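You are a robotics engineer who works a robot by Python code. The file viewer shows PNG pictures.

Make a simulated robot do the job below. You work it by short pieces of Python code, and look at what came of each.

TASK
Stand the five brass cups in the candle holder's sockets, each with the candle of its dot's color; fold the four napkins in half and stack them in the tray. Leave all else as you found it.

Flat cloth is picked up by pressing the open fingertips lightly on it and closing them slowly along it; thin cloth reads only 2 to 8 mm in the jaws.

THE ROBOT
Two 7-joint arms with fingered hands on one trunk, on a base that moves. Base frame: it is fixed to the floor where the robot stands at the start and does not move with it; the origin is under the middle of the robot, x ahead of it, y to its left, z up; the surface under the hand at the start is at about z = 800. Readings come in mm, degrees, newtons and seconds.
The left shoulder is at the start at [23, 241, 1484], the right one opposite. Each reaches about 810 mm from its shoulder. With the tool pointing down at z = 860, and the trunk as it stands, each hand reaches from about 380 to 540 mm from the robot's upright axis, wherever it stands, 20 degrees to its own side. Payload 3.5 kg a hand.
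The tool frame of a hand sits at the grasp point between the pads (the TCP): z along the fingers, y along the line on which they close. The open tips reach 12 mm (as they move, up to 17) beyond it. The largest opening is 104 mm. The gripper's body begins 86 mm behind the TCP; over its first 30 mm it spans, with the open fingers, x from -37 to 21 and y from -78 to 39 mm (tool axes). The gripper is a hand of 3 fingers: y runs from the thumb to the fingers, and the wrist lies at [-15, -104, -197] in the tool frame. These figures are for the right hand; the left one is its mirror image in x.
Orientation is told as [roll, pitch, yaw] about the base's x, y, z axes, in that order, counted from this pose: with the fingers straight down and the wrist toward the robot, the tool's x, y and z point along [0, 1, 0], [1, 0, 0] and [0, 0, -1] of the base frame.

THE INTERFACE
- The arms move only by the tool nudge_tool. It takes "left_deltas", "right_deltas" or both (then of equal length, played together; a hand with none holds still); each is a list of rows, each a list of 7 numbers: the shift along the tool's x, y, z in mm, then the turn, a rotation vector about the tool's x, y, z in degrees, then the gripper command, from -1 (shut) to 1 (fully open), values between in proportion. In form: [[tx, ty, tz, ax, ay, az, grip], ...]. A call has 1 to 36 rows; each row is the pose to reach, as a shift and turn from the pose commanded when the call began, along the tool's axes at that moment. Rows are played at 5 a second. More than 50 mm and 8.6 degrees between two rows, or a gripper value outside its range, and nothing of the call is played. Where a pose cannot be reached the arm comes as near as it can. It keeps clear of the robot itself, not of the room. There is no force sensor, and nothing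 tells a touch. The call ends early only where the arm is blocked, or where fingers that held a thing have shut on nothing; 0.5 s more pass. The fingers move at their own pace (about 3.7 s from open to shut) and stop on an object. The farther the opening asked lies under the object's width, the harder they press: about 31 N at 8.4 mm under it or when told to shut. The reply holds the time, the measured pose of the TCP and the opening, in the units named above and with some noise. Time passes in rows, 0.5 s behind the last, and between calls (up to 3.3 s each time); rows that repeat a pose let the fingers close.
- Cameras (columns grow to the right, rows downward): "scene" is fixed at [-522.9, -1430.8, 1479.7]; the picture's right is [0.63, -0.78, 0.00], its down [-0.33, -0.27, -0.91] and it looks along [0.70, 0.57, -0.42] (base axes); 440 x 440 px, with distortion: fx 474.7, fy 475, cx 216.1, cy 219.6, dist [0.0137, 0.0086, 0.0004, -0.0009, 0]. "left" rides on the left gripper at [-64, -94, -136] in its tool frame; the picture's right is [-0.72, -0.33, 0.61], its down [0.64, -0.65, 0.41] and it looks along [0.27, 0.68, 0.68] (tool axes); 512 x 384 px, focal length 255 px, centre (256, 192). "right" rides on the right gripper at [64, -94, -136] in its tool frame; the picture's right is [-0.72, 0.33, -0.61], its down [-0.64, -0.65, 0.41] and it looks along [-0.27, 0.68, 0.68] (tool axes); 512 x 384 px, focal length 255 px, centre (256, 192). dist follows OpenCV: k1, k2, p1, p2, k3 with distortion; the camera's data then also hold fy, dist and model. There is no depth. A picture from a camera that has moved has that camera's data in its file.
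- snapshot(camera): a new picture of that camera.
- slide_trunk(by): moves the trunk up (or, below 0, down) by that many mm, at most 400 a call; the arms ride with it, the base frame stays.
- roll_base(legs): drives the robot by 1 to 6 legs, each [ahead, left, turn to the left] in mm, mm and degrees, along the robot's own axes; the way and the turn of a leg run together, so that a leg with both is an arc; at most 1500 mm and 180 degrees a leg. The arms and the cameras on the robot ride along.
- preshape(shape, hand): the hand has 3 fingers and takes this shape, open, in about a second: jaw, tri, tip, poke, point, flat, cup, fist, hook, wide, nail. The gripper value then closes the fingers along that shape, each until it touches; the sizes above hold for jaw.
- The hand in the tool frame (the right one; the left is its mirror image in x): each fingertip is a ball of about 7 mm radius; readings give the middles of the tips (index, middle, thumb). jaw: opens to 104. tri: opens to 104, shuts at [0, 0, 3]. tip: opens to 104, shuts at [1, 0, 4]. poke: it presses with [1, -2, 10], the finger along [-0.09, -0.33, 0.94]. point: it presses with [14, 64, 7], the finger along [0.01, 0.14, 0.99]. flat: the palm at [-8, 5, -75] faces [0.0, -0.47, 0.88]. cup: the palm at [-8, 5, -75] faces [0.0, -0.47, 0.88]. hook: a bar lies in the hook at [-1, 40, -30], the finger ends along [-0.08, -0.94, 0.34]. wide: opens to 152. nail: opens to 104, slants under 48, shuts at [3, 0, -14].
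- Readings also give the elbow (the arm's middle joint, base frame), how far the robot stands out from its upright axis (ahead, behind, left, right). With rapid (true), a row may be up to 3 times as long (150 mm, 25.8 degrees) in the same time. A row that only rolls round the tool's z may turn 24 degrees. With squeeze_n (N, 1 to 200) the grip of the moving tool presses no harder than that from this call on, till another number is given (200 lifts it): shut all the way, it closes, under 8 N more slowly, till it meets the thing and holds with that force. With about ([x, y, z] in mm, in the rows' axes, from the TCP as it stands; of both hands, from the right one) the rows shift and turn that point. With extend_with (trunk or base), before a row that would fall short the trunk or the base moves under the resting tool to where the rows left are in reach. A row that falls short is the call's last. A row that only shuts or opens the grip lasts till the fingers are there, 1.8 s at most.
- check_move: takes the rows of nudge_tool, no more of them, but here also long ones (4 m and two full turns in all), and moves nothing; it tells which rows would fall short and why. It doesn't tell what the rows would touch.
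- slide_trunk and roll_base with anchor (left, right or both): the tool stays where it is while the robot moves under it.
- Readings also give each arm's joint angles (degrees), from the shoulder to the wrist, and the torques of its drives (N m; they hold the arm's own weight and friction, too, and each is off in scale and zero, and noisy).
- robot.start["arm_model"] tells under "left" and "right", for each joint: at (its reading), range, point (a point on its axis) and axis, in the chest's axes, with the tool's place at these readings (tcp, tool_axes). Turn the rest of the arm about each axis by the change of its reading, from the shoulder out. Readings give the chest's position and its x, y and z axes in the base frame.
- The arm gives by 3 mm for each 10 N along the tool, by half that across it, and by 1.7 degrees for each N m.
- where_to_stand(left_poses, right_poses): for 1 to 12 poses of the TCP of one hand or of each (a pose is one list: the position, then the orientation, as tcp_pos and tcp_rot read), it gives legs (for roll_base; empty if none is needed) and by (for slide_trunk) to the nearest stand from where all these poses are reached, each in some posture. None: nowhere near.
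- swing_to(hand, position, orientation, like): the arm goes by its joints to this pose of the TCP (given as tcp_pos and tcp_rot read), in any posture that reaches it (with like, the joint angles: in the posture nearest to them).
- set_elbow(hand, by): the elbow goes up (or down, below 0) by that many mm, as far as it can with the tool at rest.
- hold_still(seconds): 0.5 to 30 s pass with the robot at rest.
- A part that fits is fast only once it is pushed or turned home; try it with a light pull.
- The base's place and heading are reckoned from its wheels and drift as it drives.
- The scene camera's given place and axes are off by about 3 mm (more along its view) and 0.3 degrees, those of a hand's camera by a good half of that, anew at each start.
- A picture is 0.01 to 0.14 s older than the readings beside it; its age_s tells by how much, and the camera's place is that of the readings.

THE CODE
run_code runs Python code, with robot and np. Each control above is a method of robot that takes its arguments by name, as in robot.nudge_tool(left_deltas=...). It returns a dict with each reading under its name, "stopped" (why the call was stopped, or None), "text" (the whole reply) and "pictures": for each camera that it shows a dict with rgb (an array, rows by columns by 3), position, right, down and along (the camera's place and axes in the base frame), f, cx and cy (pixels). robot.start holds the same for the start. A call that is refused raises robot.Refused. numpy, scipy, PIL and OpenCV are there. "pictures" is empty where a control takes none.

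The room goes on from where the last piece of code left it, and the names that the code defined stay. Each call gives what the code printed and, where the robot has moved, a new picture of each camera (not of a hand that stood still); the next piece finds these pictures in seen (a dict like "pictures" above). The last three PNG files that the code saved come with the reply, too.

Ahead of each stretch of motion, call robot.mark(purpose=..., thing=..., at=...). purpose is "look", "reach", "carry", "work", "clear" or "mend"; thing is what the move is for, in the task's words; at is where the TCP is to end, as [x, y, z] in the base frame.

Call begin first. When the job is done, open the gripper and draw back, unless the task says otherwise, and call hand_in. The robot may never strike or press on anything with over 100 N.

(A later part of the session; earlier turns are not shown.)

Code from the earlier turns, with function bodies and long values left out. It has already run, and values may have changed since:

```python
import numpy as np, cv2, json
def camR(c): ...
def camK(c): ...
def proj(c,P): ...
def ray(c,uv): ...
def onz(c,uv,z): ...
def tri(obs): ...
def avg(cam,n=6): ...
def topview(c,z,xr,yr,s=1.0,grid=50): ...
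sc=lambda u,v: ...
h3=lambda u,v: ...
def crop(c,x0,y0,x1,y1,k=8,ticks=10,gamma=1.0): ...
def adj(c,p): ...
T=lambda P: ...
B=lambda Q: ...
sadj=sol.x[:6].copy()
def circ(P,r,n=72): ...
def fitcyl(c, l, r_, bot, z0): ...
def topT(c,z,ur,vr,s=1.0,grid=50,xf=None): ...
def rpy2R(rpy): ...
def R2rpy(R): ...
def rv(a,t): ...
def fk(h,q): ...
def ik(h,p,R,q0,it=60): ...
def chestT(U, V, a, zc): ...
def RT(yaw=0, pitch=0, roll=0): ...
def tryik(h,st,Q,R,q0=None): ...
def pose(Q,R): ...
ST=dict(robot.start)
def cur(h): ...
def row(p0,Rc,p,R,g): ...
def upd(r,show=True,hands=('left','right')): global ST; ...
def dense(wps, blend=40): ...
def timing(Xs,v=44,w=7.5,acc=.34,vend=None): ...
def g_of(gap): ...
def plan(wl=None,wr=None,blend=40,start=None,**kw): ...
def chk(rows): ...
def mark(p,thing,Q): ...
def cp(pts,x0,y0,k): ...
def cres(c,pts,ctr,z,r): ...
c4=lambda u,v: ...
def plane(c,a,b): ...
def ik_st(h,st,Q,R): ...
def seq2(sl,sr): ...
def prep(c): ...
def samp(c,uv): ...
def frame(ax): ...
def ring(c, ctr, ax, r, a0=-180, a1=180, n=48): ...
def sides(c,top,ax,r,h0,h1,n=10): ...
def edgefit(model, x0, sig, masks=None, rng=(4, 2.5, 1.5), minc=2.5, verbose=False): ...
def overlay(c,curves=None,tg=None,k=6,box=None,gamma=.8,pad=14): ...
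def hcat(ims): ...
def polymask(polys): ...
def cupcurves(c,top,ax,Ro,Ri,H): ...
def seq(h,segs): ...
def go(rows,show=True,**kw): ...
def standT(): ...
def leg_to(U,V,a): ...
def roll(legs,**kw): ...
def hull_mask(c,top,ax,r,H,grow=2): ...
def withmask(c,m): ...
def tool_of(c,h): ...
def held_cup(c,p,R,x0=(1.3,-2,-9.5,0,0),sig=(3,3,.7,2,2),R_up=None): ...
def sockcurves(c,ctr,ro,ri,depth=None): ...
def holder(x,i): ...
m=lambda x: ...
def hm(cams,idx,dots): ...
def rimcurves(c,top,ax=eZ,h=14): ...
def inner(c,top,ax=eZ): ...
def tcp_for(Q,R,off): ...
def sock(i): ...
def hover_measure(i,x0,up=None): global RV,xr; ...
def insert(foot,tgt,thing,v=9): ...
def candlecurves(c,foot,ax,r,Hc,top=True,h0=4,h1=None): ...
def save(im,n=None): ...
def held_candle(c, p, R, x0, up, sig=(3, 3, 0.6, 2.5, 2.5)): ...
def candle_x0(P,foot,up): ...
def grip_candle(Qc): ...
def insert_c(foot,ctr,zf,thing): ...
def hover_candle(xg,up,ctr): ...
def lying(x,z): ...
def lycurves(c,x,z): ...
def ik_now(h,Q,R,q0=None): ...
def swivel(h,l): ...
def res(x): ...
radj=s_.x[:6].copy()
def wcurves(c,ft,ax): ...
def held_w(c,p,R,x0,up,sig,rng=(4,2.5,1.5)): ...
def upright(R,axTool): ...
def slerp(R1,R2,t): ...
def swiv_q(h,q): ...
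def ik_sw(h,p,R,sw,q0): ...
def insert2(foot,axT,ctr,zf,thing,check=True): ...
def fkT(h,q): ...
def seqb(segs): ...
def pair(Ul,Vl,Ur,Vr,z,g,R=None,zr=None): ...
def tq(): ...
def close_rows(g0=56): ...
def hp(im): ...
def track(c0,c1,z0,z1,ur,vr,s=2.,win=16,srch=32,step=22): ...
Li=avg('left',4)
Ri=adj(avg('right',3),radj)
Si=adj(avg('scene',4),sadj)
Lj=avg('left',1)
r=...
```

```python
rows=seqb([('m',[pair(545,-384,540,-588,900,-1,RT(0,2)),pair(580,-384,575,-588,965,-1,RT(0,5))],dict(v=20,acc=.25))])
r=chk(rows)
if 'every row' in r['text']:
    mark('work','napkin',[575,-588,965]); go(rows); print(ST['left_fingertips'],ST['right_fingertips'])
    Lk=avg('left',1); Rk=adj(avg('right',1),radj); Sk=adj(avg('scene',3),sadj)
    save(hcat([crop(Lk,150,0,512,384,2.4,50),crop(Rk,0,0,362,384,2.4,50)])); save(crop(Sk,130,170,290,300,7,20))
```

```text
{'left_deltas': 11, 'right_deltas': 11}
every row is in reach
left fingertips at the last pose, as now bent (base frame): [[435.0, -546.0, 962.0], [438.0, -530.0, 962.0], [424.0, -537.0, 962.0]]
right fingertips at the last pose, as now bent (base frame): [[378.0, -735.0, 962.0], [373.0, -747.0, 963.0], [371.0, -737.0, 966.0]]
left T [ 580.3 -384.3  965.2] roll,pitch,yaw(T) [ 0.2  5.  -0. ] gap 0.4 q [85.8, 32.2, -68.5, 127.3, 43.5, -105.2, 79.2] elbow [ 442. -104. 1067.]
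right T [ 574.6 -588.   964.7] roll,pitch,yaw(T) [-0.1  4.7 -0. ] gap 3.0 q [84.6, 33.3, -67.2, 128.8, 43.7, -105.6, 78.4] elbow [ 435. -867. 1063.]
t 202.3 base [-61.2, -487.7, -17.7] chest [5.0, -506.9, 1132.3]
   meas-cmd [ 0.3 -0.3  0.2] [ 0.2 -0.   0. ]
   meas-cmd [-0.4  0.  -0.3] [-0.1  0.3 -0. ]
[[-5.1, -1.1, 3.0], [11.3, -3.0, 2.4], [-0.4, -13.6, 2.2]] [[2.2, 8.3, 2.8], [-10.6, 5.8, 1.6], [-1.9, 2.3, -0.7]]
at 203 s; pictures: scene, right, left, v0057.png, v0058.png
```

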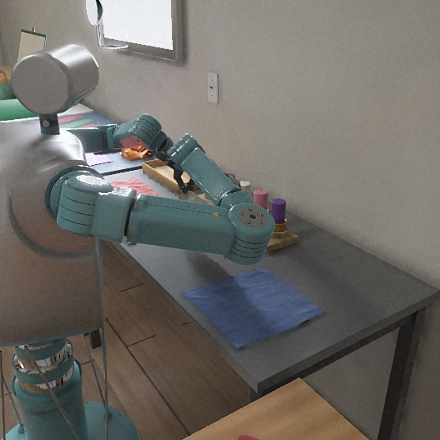

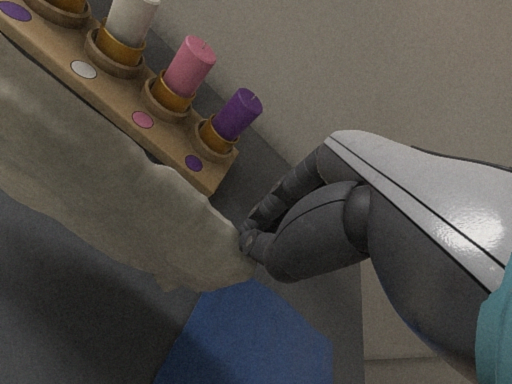

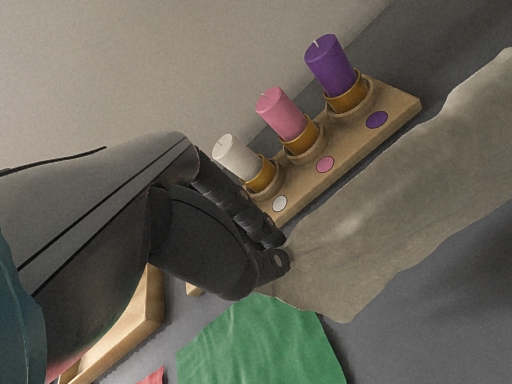

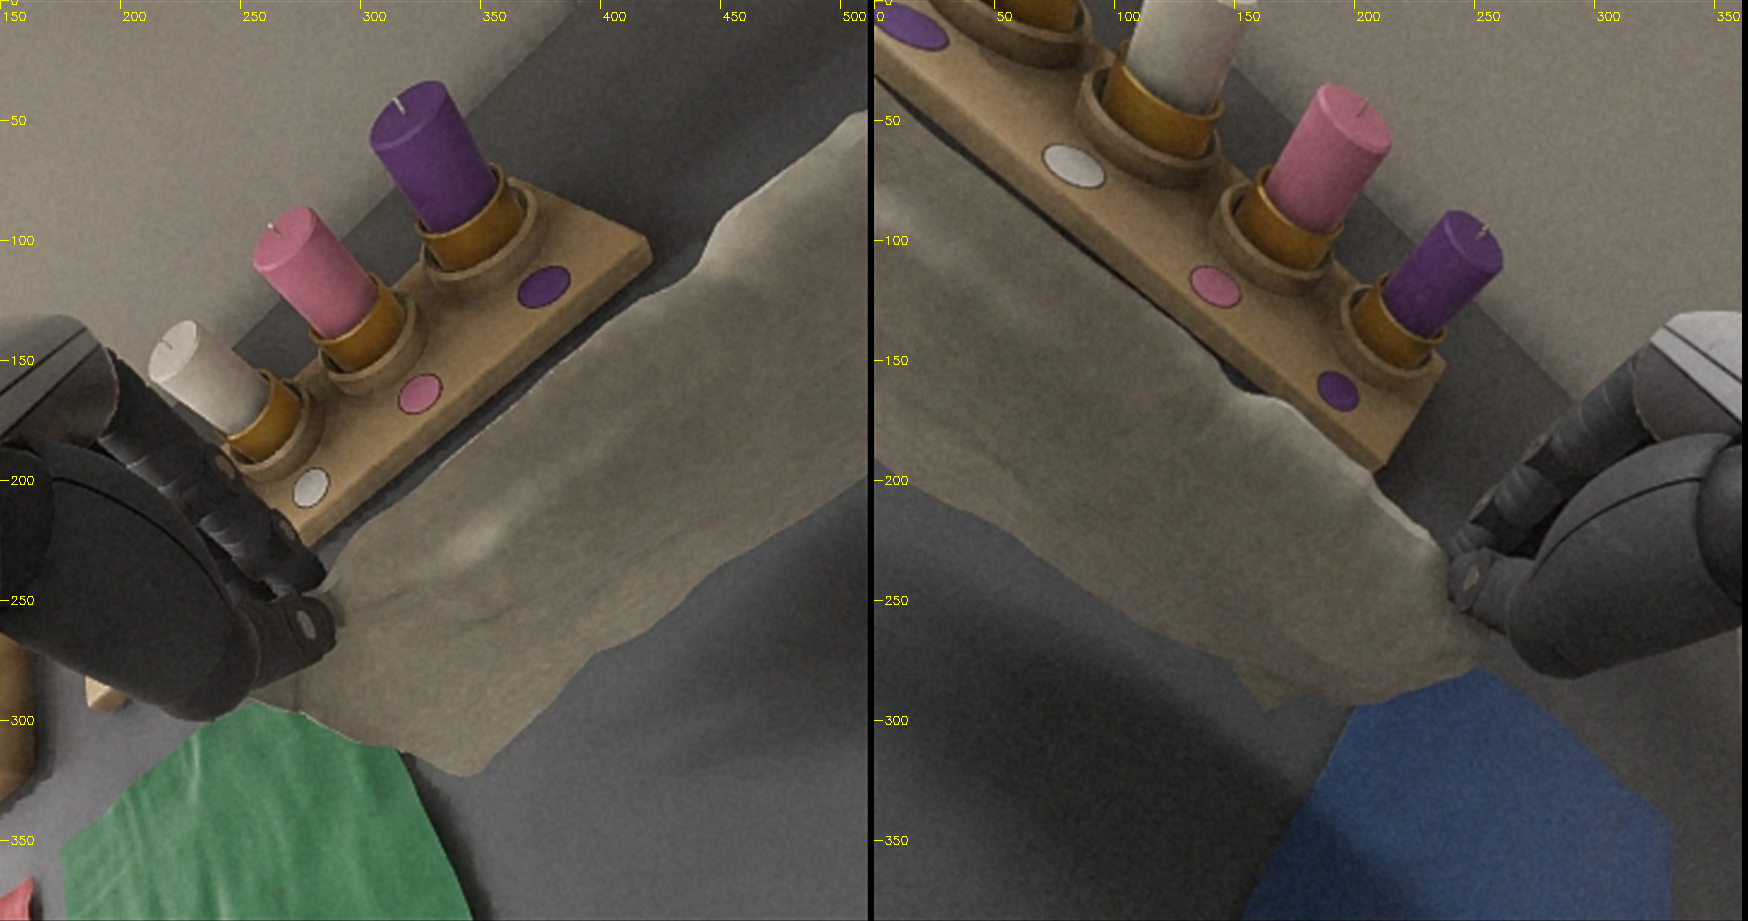

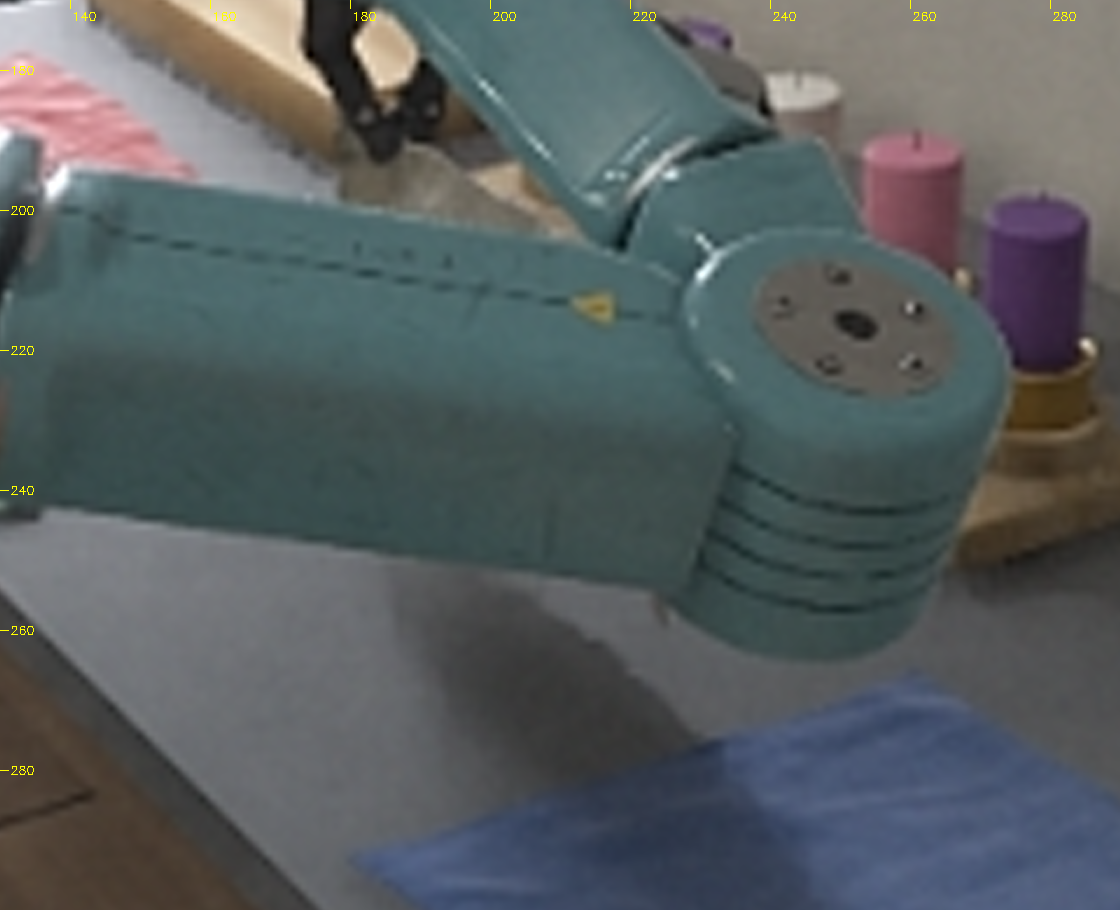

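```python
Lk=avg('left',4); Rk=adj(avg('right',4),radj); Sk=adj(avg('scene',4),sadj)
save(np.hstack([crop(Lk,0,0,512,384,1.6,50),crop(Rk,0,0,512,384,1.6,50)]))
save(crop(Sk,0,0,440,440,2.2,20))
```

```text
at 203 s; pictures: v0059.png, v0060.png
```

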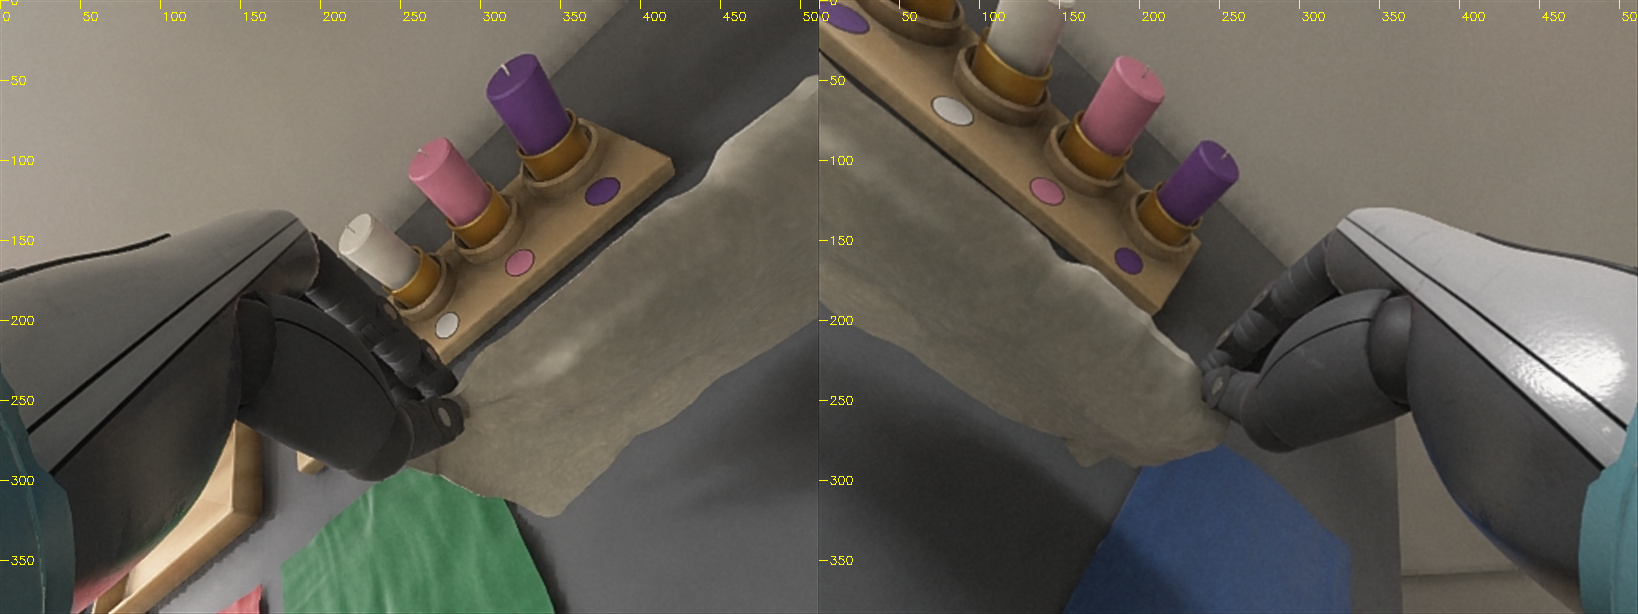

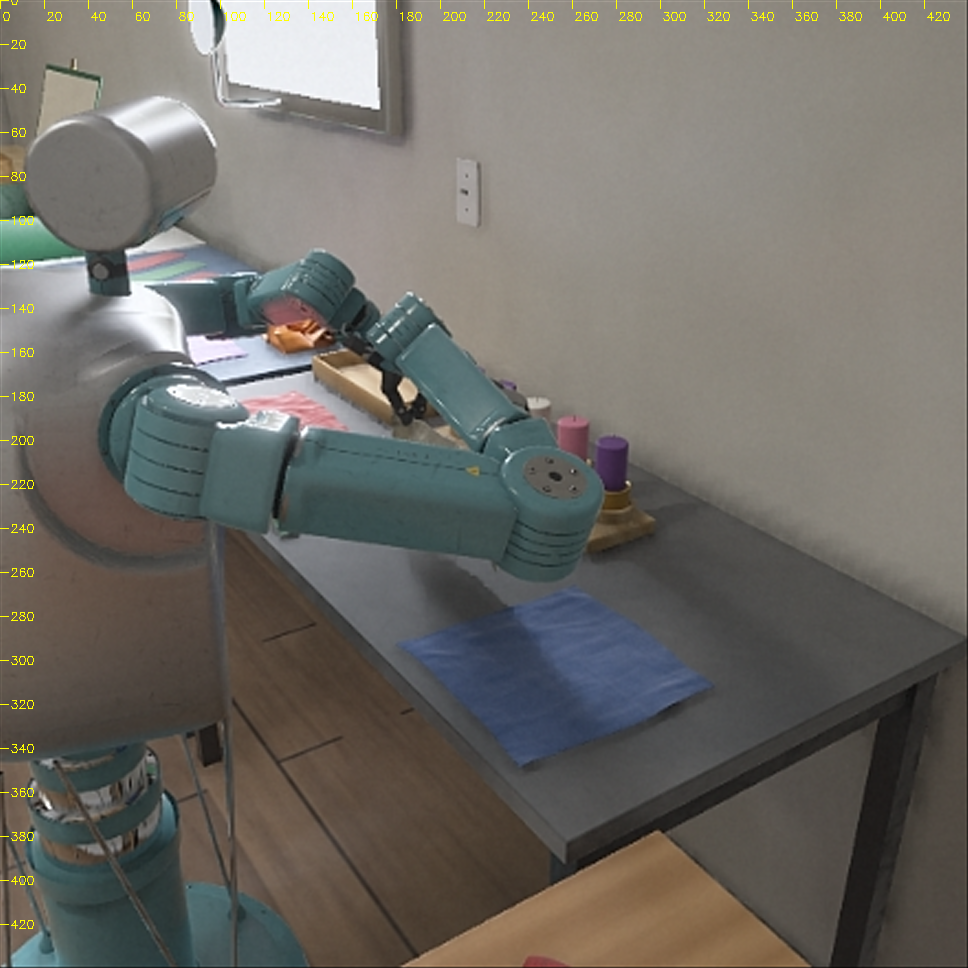

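```python
def rayT(c,uv):
    return T(c['position']), T(ray(c,uv))
def onV(c,uv,V):
    p,d=rayT(c,uv); return p+d*(V-p[1])/d[1]
def onU(c,uv,U):
    p,d=rayT(c,uv); return p+d*(U-p[0])/d[0]
save(np.hstack([crop(Lk,230,200,450,340,4,10,0.7),crop(Rk,90,200,310,340,4,10,0.7)]))
for V in(-350,-360,-370): print('L',V,onV(Lk,(346,322),V).round())
for V in(-600,-610,-620): print('R',V,onV(Rk,(200,291),V).round(),onV(Rk,(166,291),V).round())
print(T(Lk['position']),T(Rk['position']))
for uv in [(346,322),(400,272),(450,236),(511,200)]:
    print(uv,[onz(Lk,uv,z) is None or T(onz(Lk,uv,z)).round() for z in (830,850)])
for uv in [(200,291),(166,291),(150,272),(60,240),(0,202)]:
    print(uv,[T(onz(Rk,uv,z)).round() for z in (830,850)])
```

```text
L -350 [ 569. -350.  784.]
L -360 [ 559. -360.  816.]
L -370 [ 550. -370.  847.]
R -600 [ 557. -600.  902.] [ 578. -600.  812.]
R -610 [ 569. -610.  877.] [ 593. -610.  774.]
R -620 [ 581. -620.  851.] [ 608. -620.  737.]
[ 474.68448515 -448.67172805 1092.        ] [ 469.29707677 -525.74121153 1092.15820553]
(346, 322) [array([ 555., -365.,  830.]), array([ 549., -371.,  850.])]
(400, 272) [array([ 566., -433.,  830.]), array([ 559., -434.,  850.])]
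(450, 236) [array([ 569., -485.,  830.]), array([ 562., -482.,  850.])]
(511, 200) [array([ 567., -537.,  830.]), array([ 560., -530.,  850.])]
(200, 291) [array([ 591., -628.,  830.]), array([ 582., -621.,  850.])]
(166, 291) [array([ 571., -595.,  830.]), array([ 564., -590.,  850.])]
(150, 272) [array([ 578., -571.,  830.]), array([ 570., -568.,  850.])]
(60, 240) [array([ 558., -492.,  830.]), array([ 552., -494.,  850.])]
(0, 202) [array([ 558., -440.,  830.]), array([ 551., -447.,  850.])]
at 203 s; pictures: v0061.png
```

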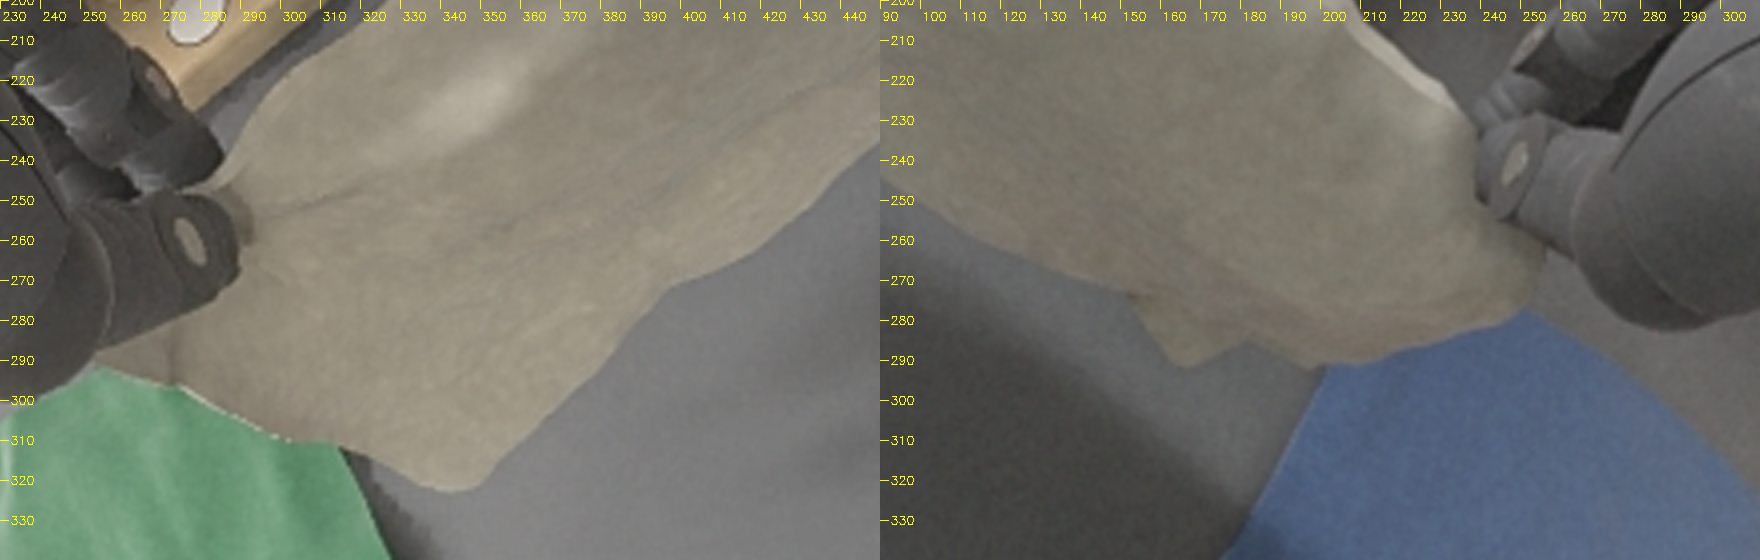

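```python
S0=adj(robot.start['pictures']['scene'],sadj)
save(crop(S0,0,0,440,440,2.4,20))
save(np.hstack([topT(S0,802,(200,1100),(-200,900),0.8,100),topT(Sk,802,(200,1100),(-200,900),0.8,100)]))
print(T(ST['left_elbow']),T(ST['right_elbow']),standT())
```

```text
[ 442.19654498 -104.1691682  1067.        ] [ 434.55533684 -867.19643635 1063.        ] [ 8.91305269e+01 -4.83376126e+02 -1.00000000e-01]
at 203 s; pictures: v0062.png, v0063.png
```

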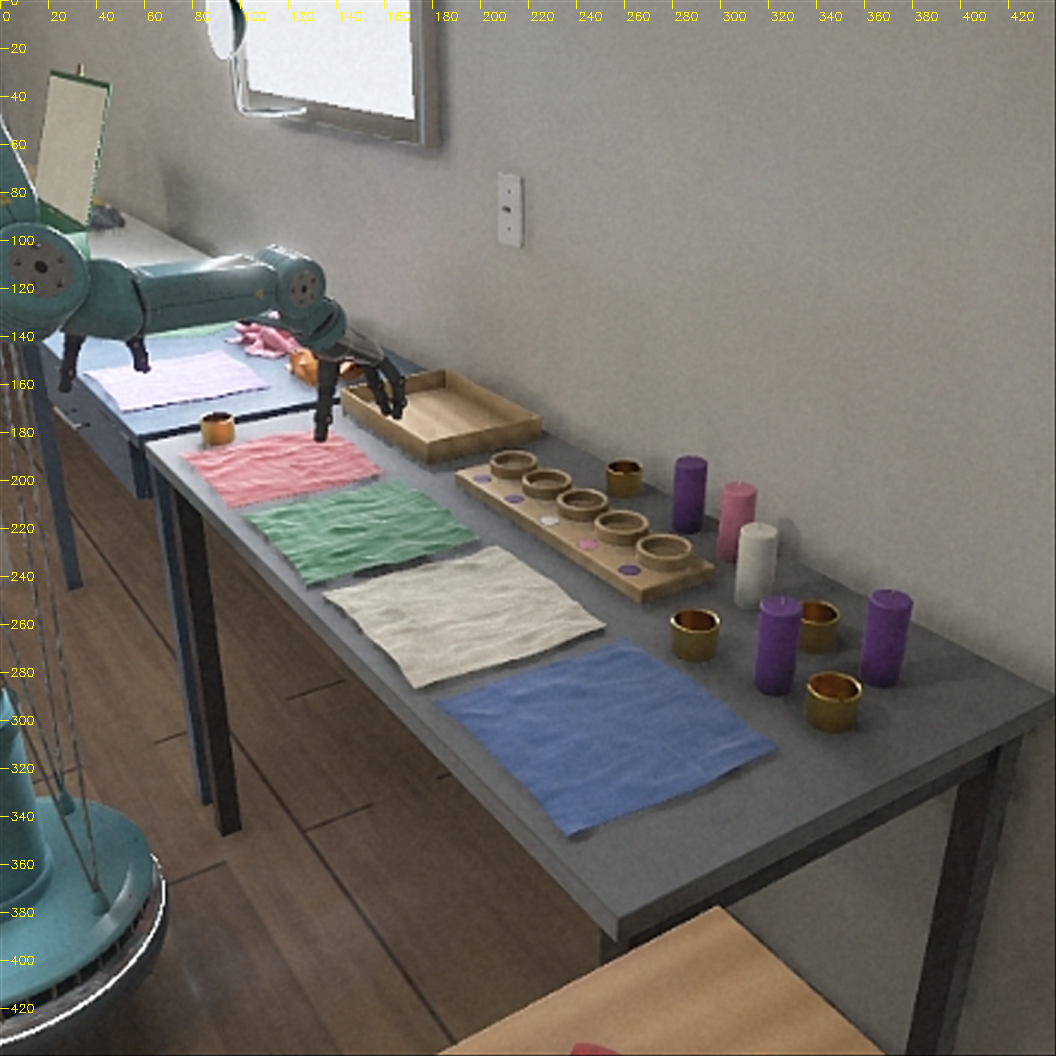

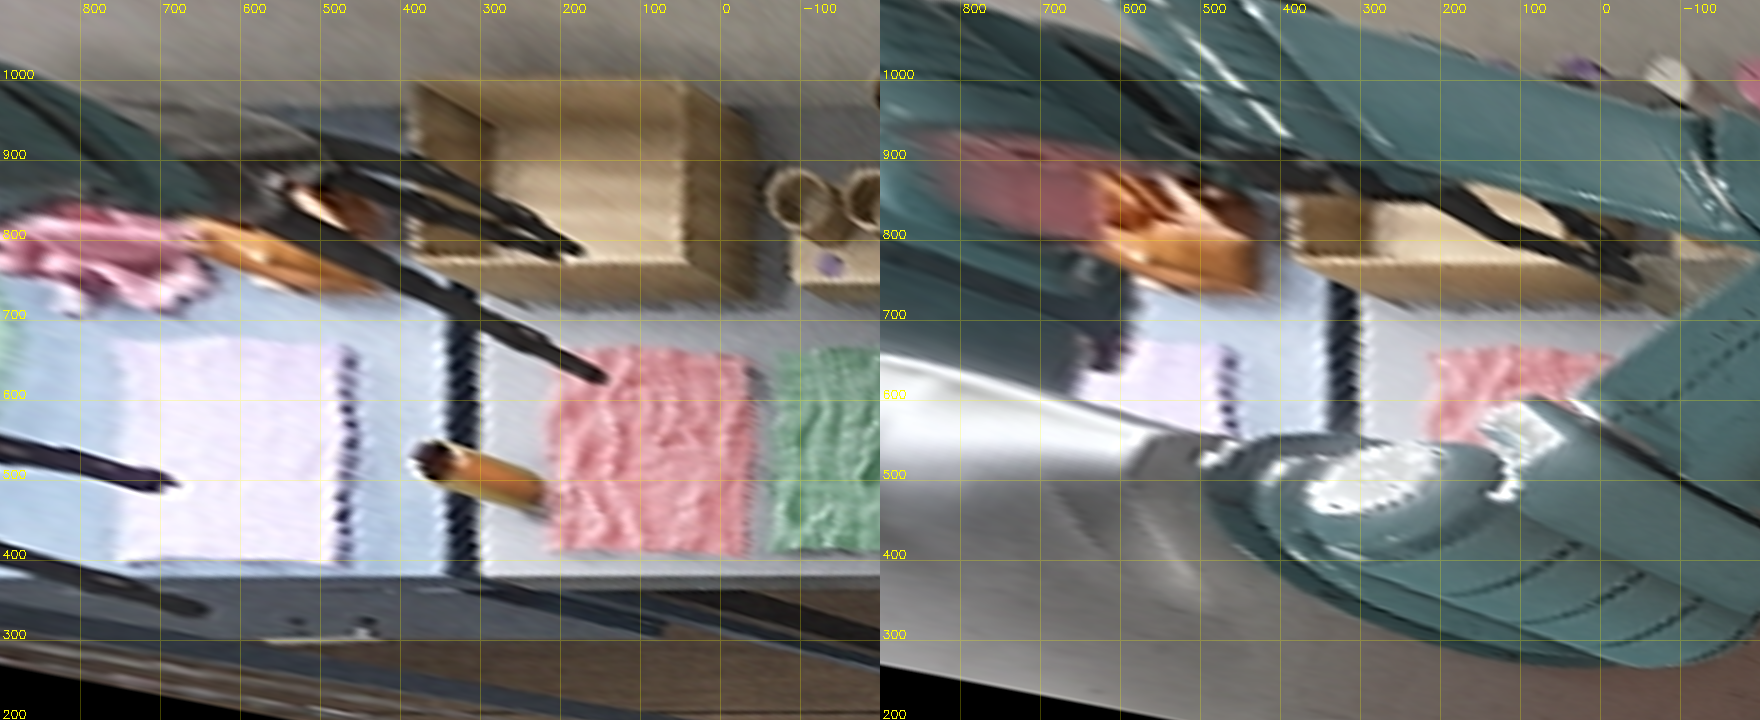

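```python
mark('carry','beige napkin',[640,106,965])
lg=leg_to(150,109,0); print(lg)
r=roll([lg])
```

```text
[60.35251200791058, 592.4290942591548, 0.09999999999999787]
left T [643.1 194.6 964.5] roll,pitch,yaw(T) [ 0.2  4.9 -0.4] gap 0.4 q [85.7, 32.3, -68.4, 127.4, 43.5, -105.2, 79.2] elbow [ 506.  475. 1066.]
right T [636.1  -9.4 964.1] roll,pitch,yaw(T) [ 0.1  5.  -0.5] gap 3.0 q [84.4, 33.5, -67.1, 129.1, 43.3, -105.3, 78.6] elbow [ 493. -288. 1062.]
t 206.1 base [175.5, 49.6, -18.1] chest [240.4, 28.8, 1132.2]
stand [152.3 100.3  -0.5] stands out [530.0, 240.0, 450.0, 450.0]
at 206 s; pictures: scene, right, left
```

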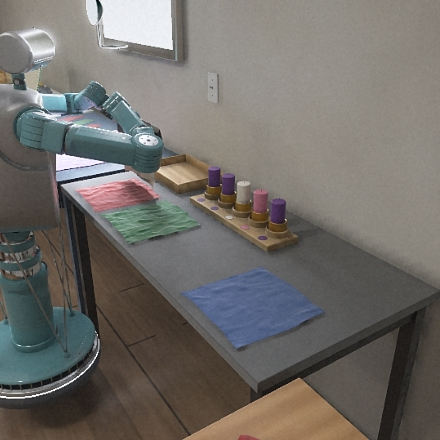

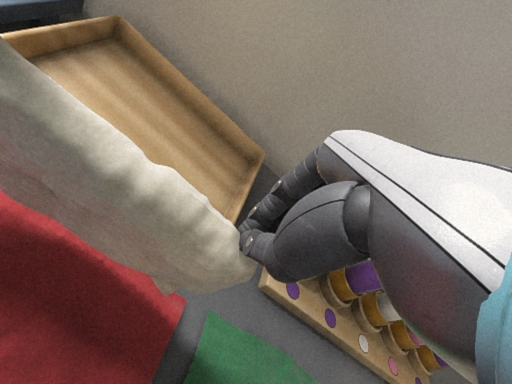

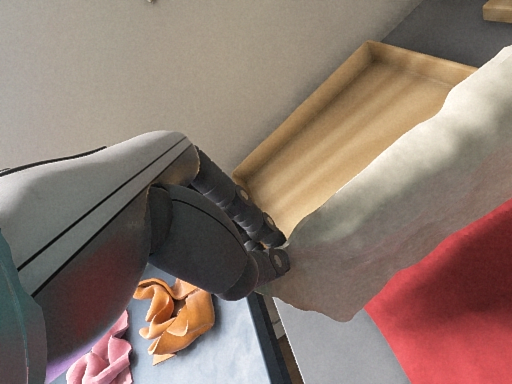

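```python
Lk=avg('left',5); Rk=adj(avg('right',5),radj); Sk=adj(avg('scene',8),sadj)
save(np.hstack([topT(Lk,840,(650,1000),(-120,330),1.9,50),topT(Rk,840,(650,1000),(-120,330),1.9,50)]))
im=crop(Sk,90,110,230,230,7,10,0.8)
for Q in [(636,-9,964),(643,195,964),(636,-34,830),(643,220,830),(636,-34,860)]:
    u,v=proj(Sk,B(Q))[0]; cv2.circle(im,(int((u-90)*7),int((v-110)*7)),4,(255,0,255),1)
save(im)
```

```text
at 207 s; pictures: v0064.png, v0065.png
```

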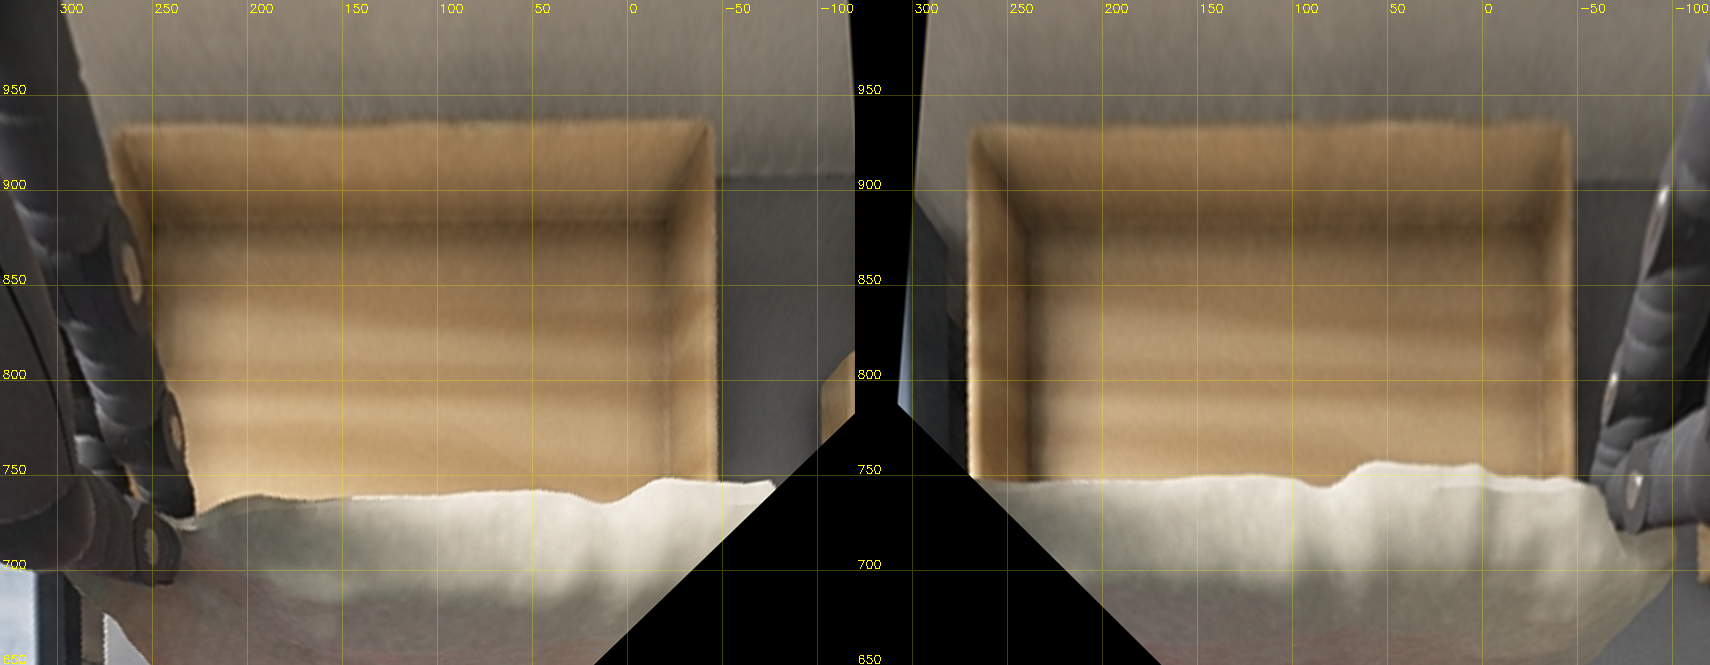

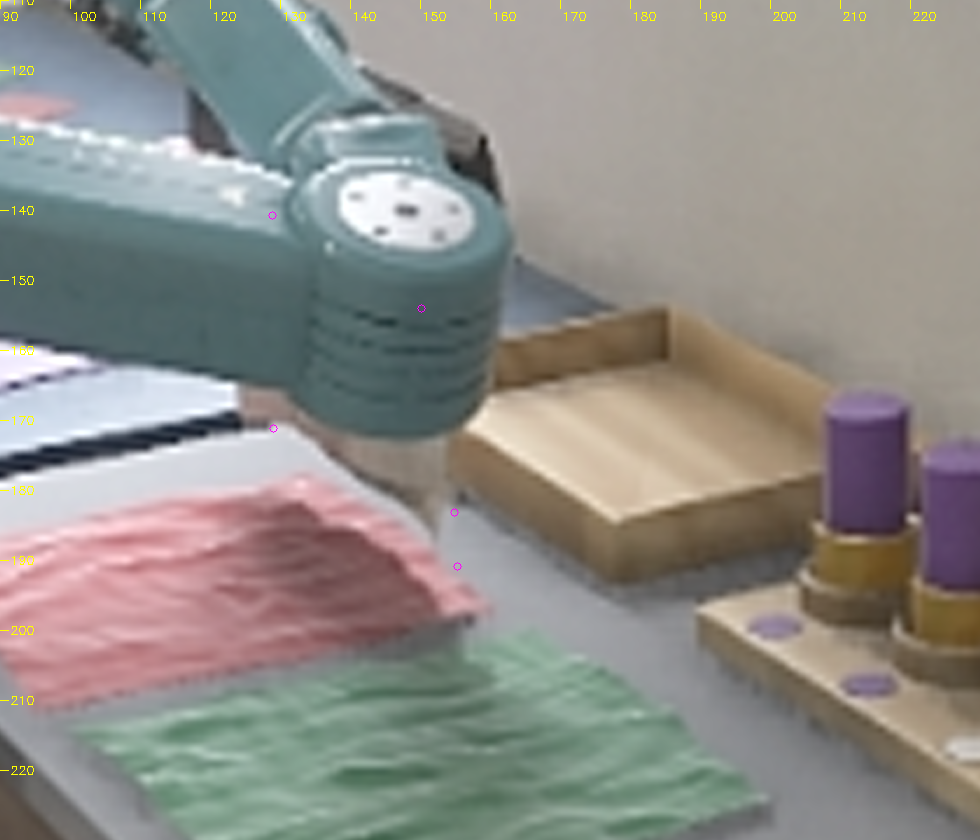

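```python
def laypath(Vc,half,dU,Uend,zend,dz=0):
    W=[(722,932,8),(795,892+dz*.5,12),(835,866+dz,14),(Uend,zend,15)]
    return [pair(U+dU/2,Vc+half,U-dU/2,Vc-half,z,-1,RT(0,p)) for U,z,p in W]
rows=seqb([('m',laypath(111,102,4,878,828),dict(v=110))])
r=chk(rows)
print(np.round(rows['left_deltas'],1))
```

```text
{'left_deltas': 6, 'right_deltas': 6}
every row is in reach
left fingertips at the last pose, as now bent (base frame): [[901.0, -68.0, 825.0], [904.0, -52.0, 825.0], [890.0, -60.0, 823.0]]
right fingertips at the last pose, as now bent (base frame): [[846.0, -257.0, 827.0], [840.0, -269.0, 828.0], [838.0, -259.0, 830.0]]
[[ 3.200e+00  1.340e+01  6.800e+00 -5.000e-01 -0.000e+00 -1.000e-01
  -1.000e+00]
 [ 1.260e+01  5.240e+01  2.670e+01 -2.100e+00 -1.000e-01 -3.000e-01
  -1.000e+00]
 [ 1.910e+01  1.181e+02  6.620e+01 -5.400e+00 -1.000e-01 -4.000e-01
  -1.000e+00]
 [ 1.940e+01  1.799e+02  1.120e+02 -8.800e+00 -1.000e-01 -4.000e-01
  -1.000e+00]
 [ 1.950e+01  2.131e+02  1.446e+02 -9.800e+00 -1.000e-01 -4.000e-01
  -1.000e+00]
 [ 1.960e+01  2.243e+02  1.563e+02 -1.010e+01 -1.000e-01 -4.000e-01
  -1.000e+00]]
at 207 s; pictures: scene
```

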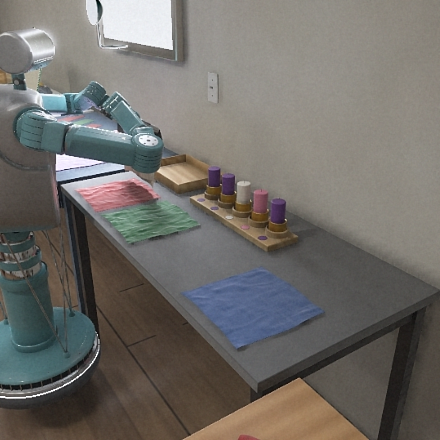

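```python
rows=seqb([('m',laypath(111,102,4,878,828),dict(v=19))]); print(len(rows['left_deltas']))
mark('carry','beige napkin',[878,111,828])
r=go(rows)
Lk=avg('left',4); Rk=adj(avg('right',4),radj); Sk=adj(avg('scene',8),sadj)
save(np.hstack([topT(Lk,813,(680,980),(-80,300),2.2,50),topT(Rk,813,(680,980),(-80,300),2.2,50)]))
save(crop(Sk,120,120,240,210,8,10,0.8))
```

```text
18
left T [879.5 211.9 828.5] roll,pitch,yaw(T) [-0.  14.9 -0. ] gap 0.4 q [77.3, 18.8, -74.6, 66.3, 22.9, -54.6, 61.0] elbow [ 515.  407. 1017.]
right T [875.4   7.9 828.1] roll,pitch,yaw(T) [ 0.1 14.8 -0. ] gap 3.1 q [78.3, 14.1, -76.4, 63.4, 22.6, -54.9, 62.4] elbow [ 515. -191. 1019.]
t 210.6 base [175.2, 49.1, -18.0] chest [239.3, 28.1, 1132.8]
   meas-cmd [-0.5 -1.1  0.5] [-0.   0.1  0. ]
   meas-cmd [-0.6 -1.1  0.1] [0.1 0.2 0. ]
at 211 s; pictures: scene, right, left, v0066.png, v0067.png
```

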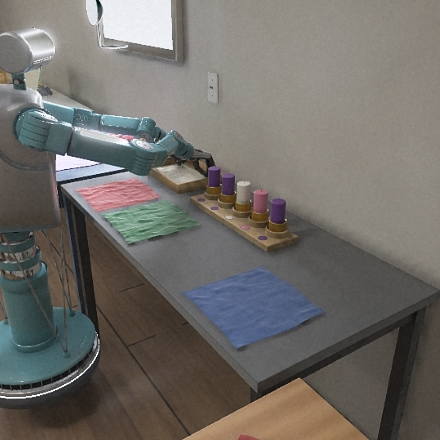

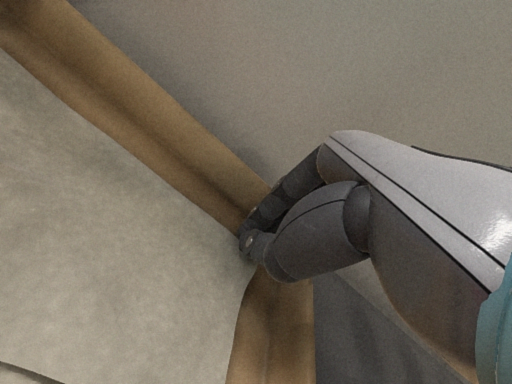

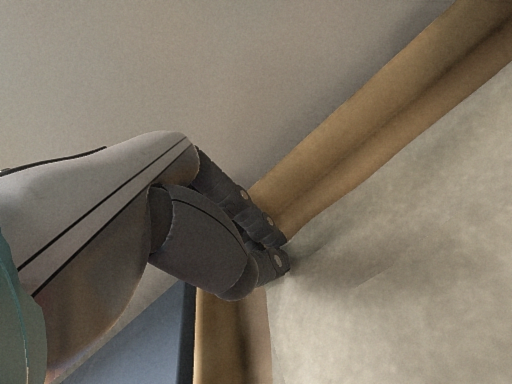

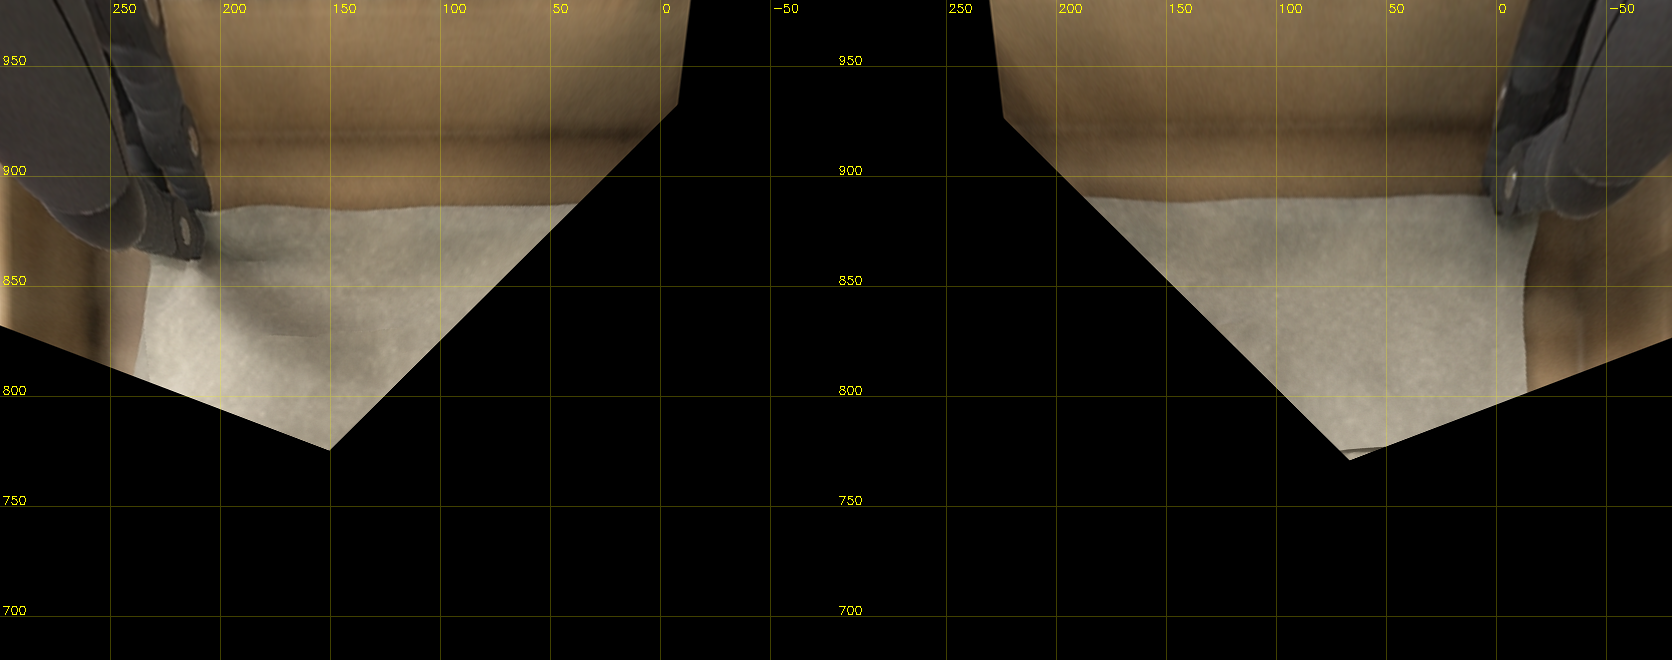

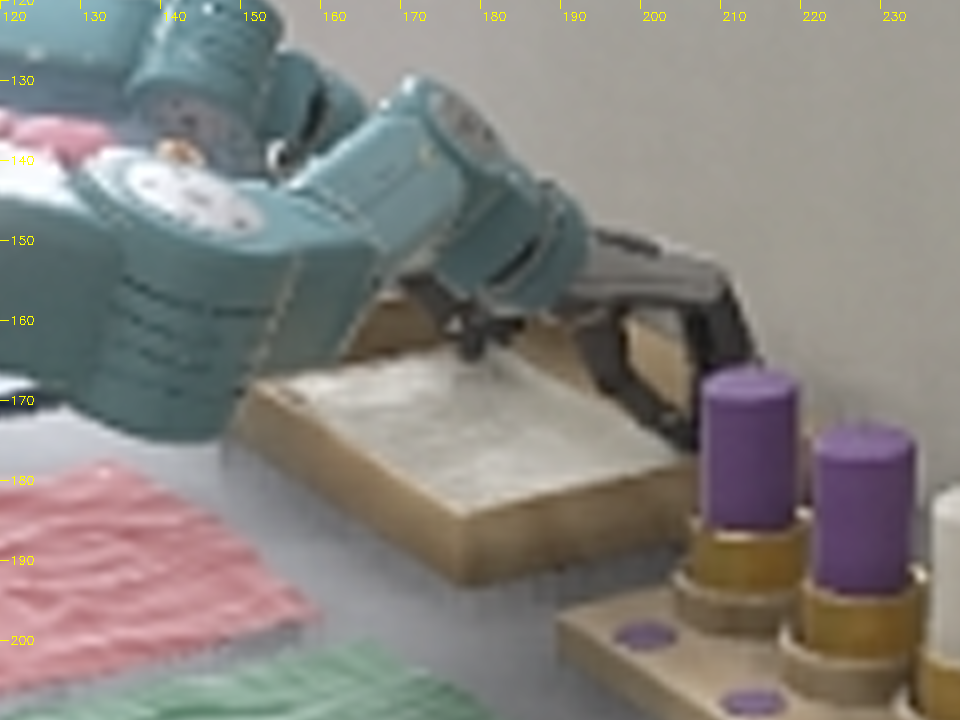

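```python
mark('clear','beige napkin',[730,100,945])
g1=g_of(26)
rows=seqb([('m',[pair(881,213,877,9,831,-1,RT(0,15))],dict(v=20)),('g',g1),
           ('m',[pair(884,213,880,9,862,g1,RT(0,14)),pair(850,209,846,5,925,g_of(34),RT(0,11)),pair(730,197,730,-5,945,g_of(46),RT(0,4))],dict(v=36,blend=30))])
# open within the first small lift
for k in rows: rows[k]=rows[k][1:] if len(rows[k])>1 and rows[k][0][6]==-1 and rows[k][1][6]==-1 else rows[k]
print(np.round(rows['left_deltas'],1))
r=go(rows)
Lk=avg('left',4); Rk=adj(avg('right',4),radj); Sk=adj(avg('scene',8),sadj)
save(np.hstack([topT(Lk,813,(680,980),(-80,300),2.2,50),topT(Rk,813,(680,980),(-80,300),2.2,50)]))
```

```text
[[-0.000e+00  1.700e+00 -2.600e+00  0.000e+00  0.000e+00  0.000e+00
  -1.000e+00]
 [-0.000e+00  1.700e+00 -2.600e+00  0.000e+00  0.000e+00  0.000e+00
  -5.000e-01]
 [-0.000e+00  4.000e+00 -8.800e+00  2.000e-01  0.000e+00 -0.000e+00
  -5.000e-01]
 [-3.000e-01  8.000e+00 -2.700e+01  9.000e-01  0.000e+00 -0.000e+00
  -5.000e-01]
 [-1.500e+00  6.500e+00 -5.760e+01  2.100e+00 -0.000e+00 -0.000e+00
  -4.000e-01]
 [-3.700e+00 -4.700e+00 -9.130e+01  3.700e+00  0.000e+00 -0.000e+00
  -4.000e-01]
 [-7.000e+00 -3.140e+01 -1.140e+02  5.700e+00  0.000e+00 -0.000e+00
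  -3.000e-01]
 [-1.050e+01 -6.390e+01 -1.288e+02  7.800e+00  0.000e+00 -0.000e+00
  -2.000e-01]
 [-1.350e+01 -9.170e+01 -1.414e+02  9.600e+00  0.000e+00  0.000e+00
  -2.000e-01]
 [-1.540e+01 -1.087e+02 -1.491e+02  1.060e+01  0.000e+00 -0.000e+00
  -1.000e-01]
 [-1.600e+01 -1.146e+02 -1.518e+02  1.100e+01  0.000e+00 -0.000e+00
  -1.000e-01]]
left T [729.4 195.9 945.3] roll,pitch,yaw(T) [-0.  4. -0.] gap 45.6 q [86.3, 30.0, -70.6, 107.1, 41.7, -91.4, 68.5] elbow [ 512.  463. 1068.]
right T [728.9  -6.1 945. ] roll,pitch,yaw(T) [-0.1  3.9  0.1] gap 44.2 q [86.0, 29.6, -70.1, 106.5, 41.8, -90.6, 67.0] elbow [ 503. -270. 1066.]
t 214.1 base [175.3, 49.1, -18.0] chest [239.4, 28.0, 1132.7]
   meas-cmd [-0.6 -1.1  0.3] [-0. -0.  0.]
   meas-cmd [-1.1 -1.1  0. ] [-0.1  0.1  0.1]
at 214 s; pictures: scene, right, left, v0068.png
```

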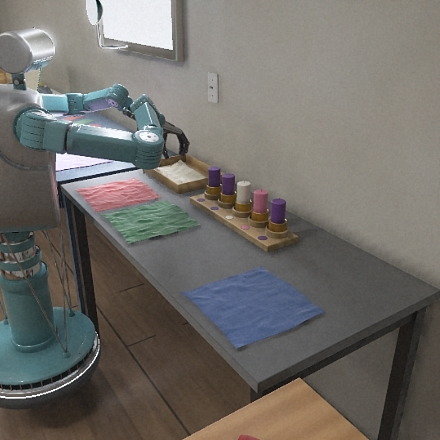

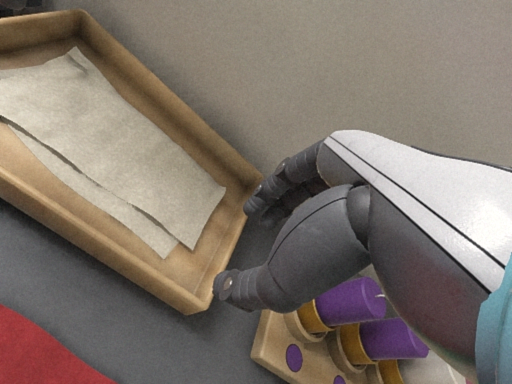

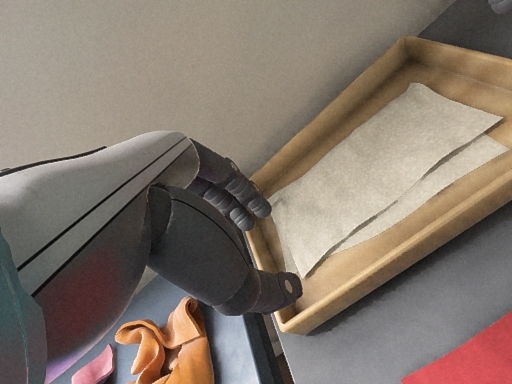

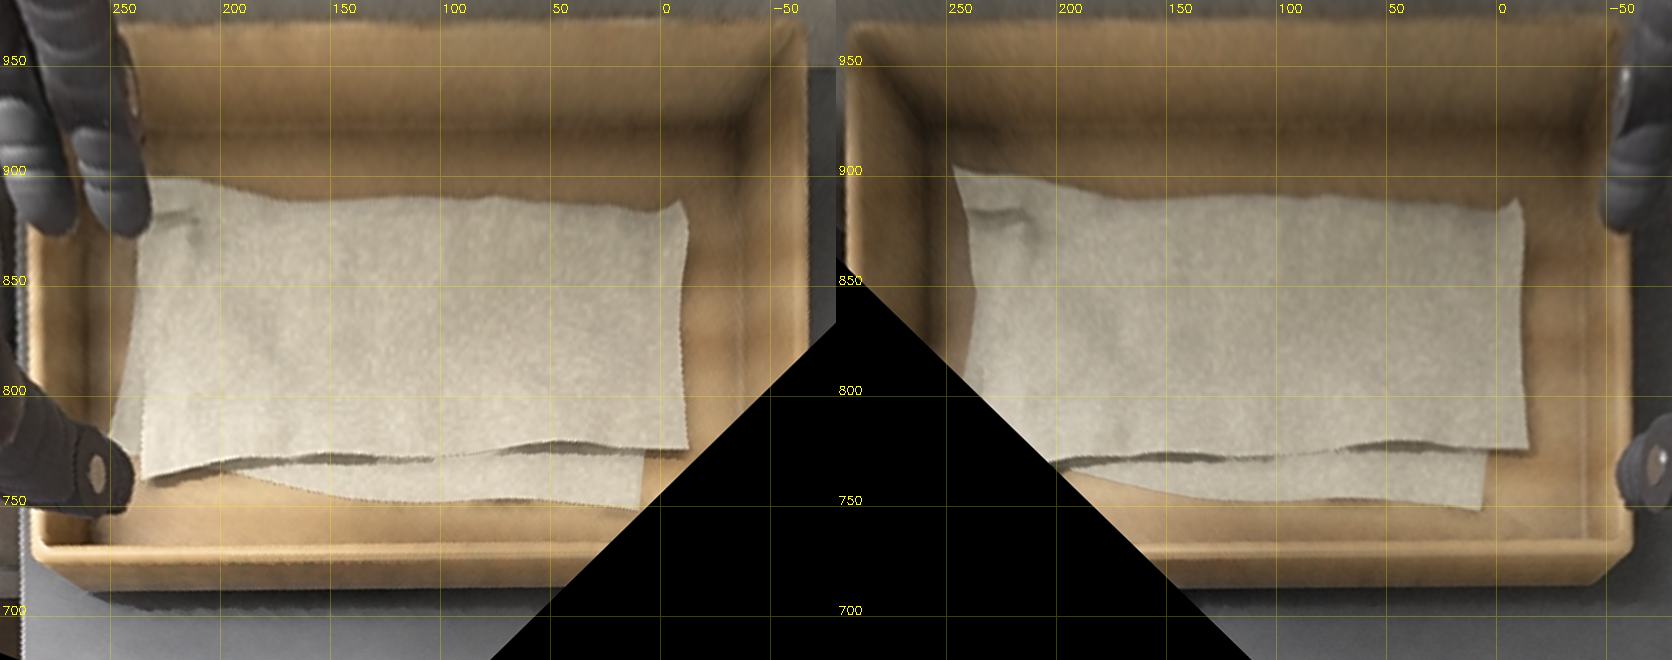

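```python
Lk=avg('left',10); Rk=adj(avg('right',10),radj)
save(crop(Lk,255,70,512,290,6.5,10,1.0)); save(crop(Rk,0,35,240,270,6.5,10,1.0))
```

```text
at 214 s; pictures: v0069.png, v0070.png
```

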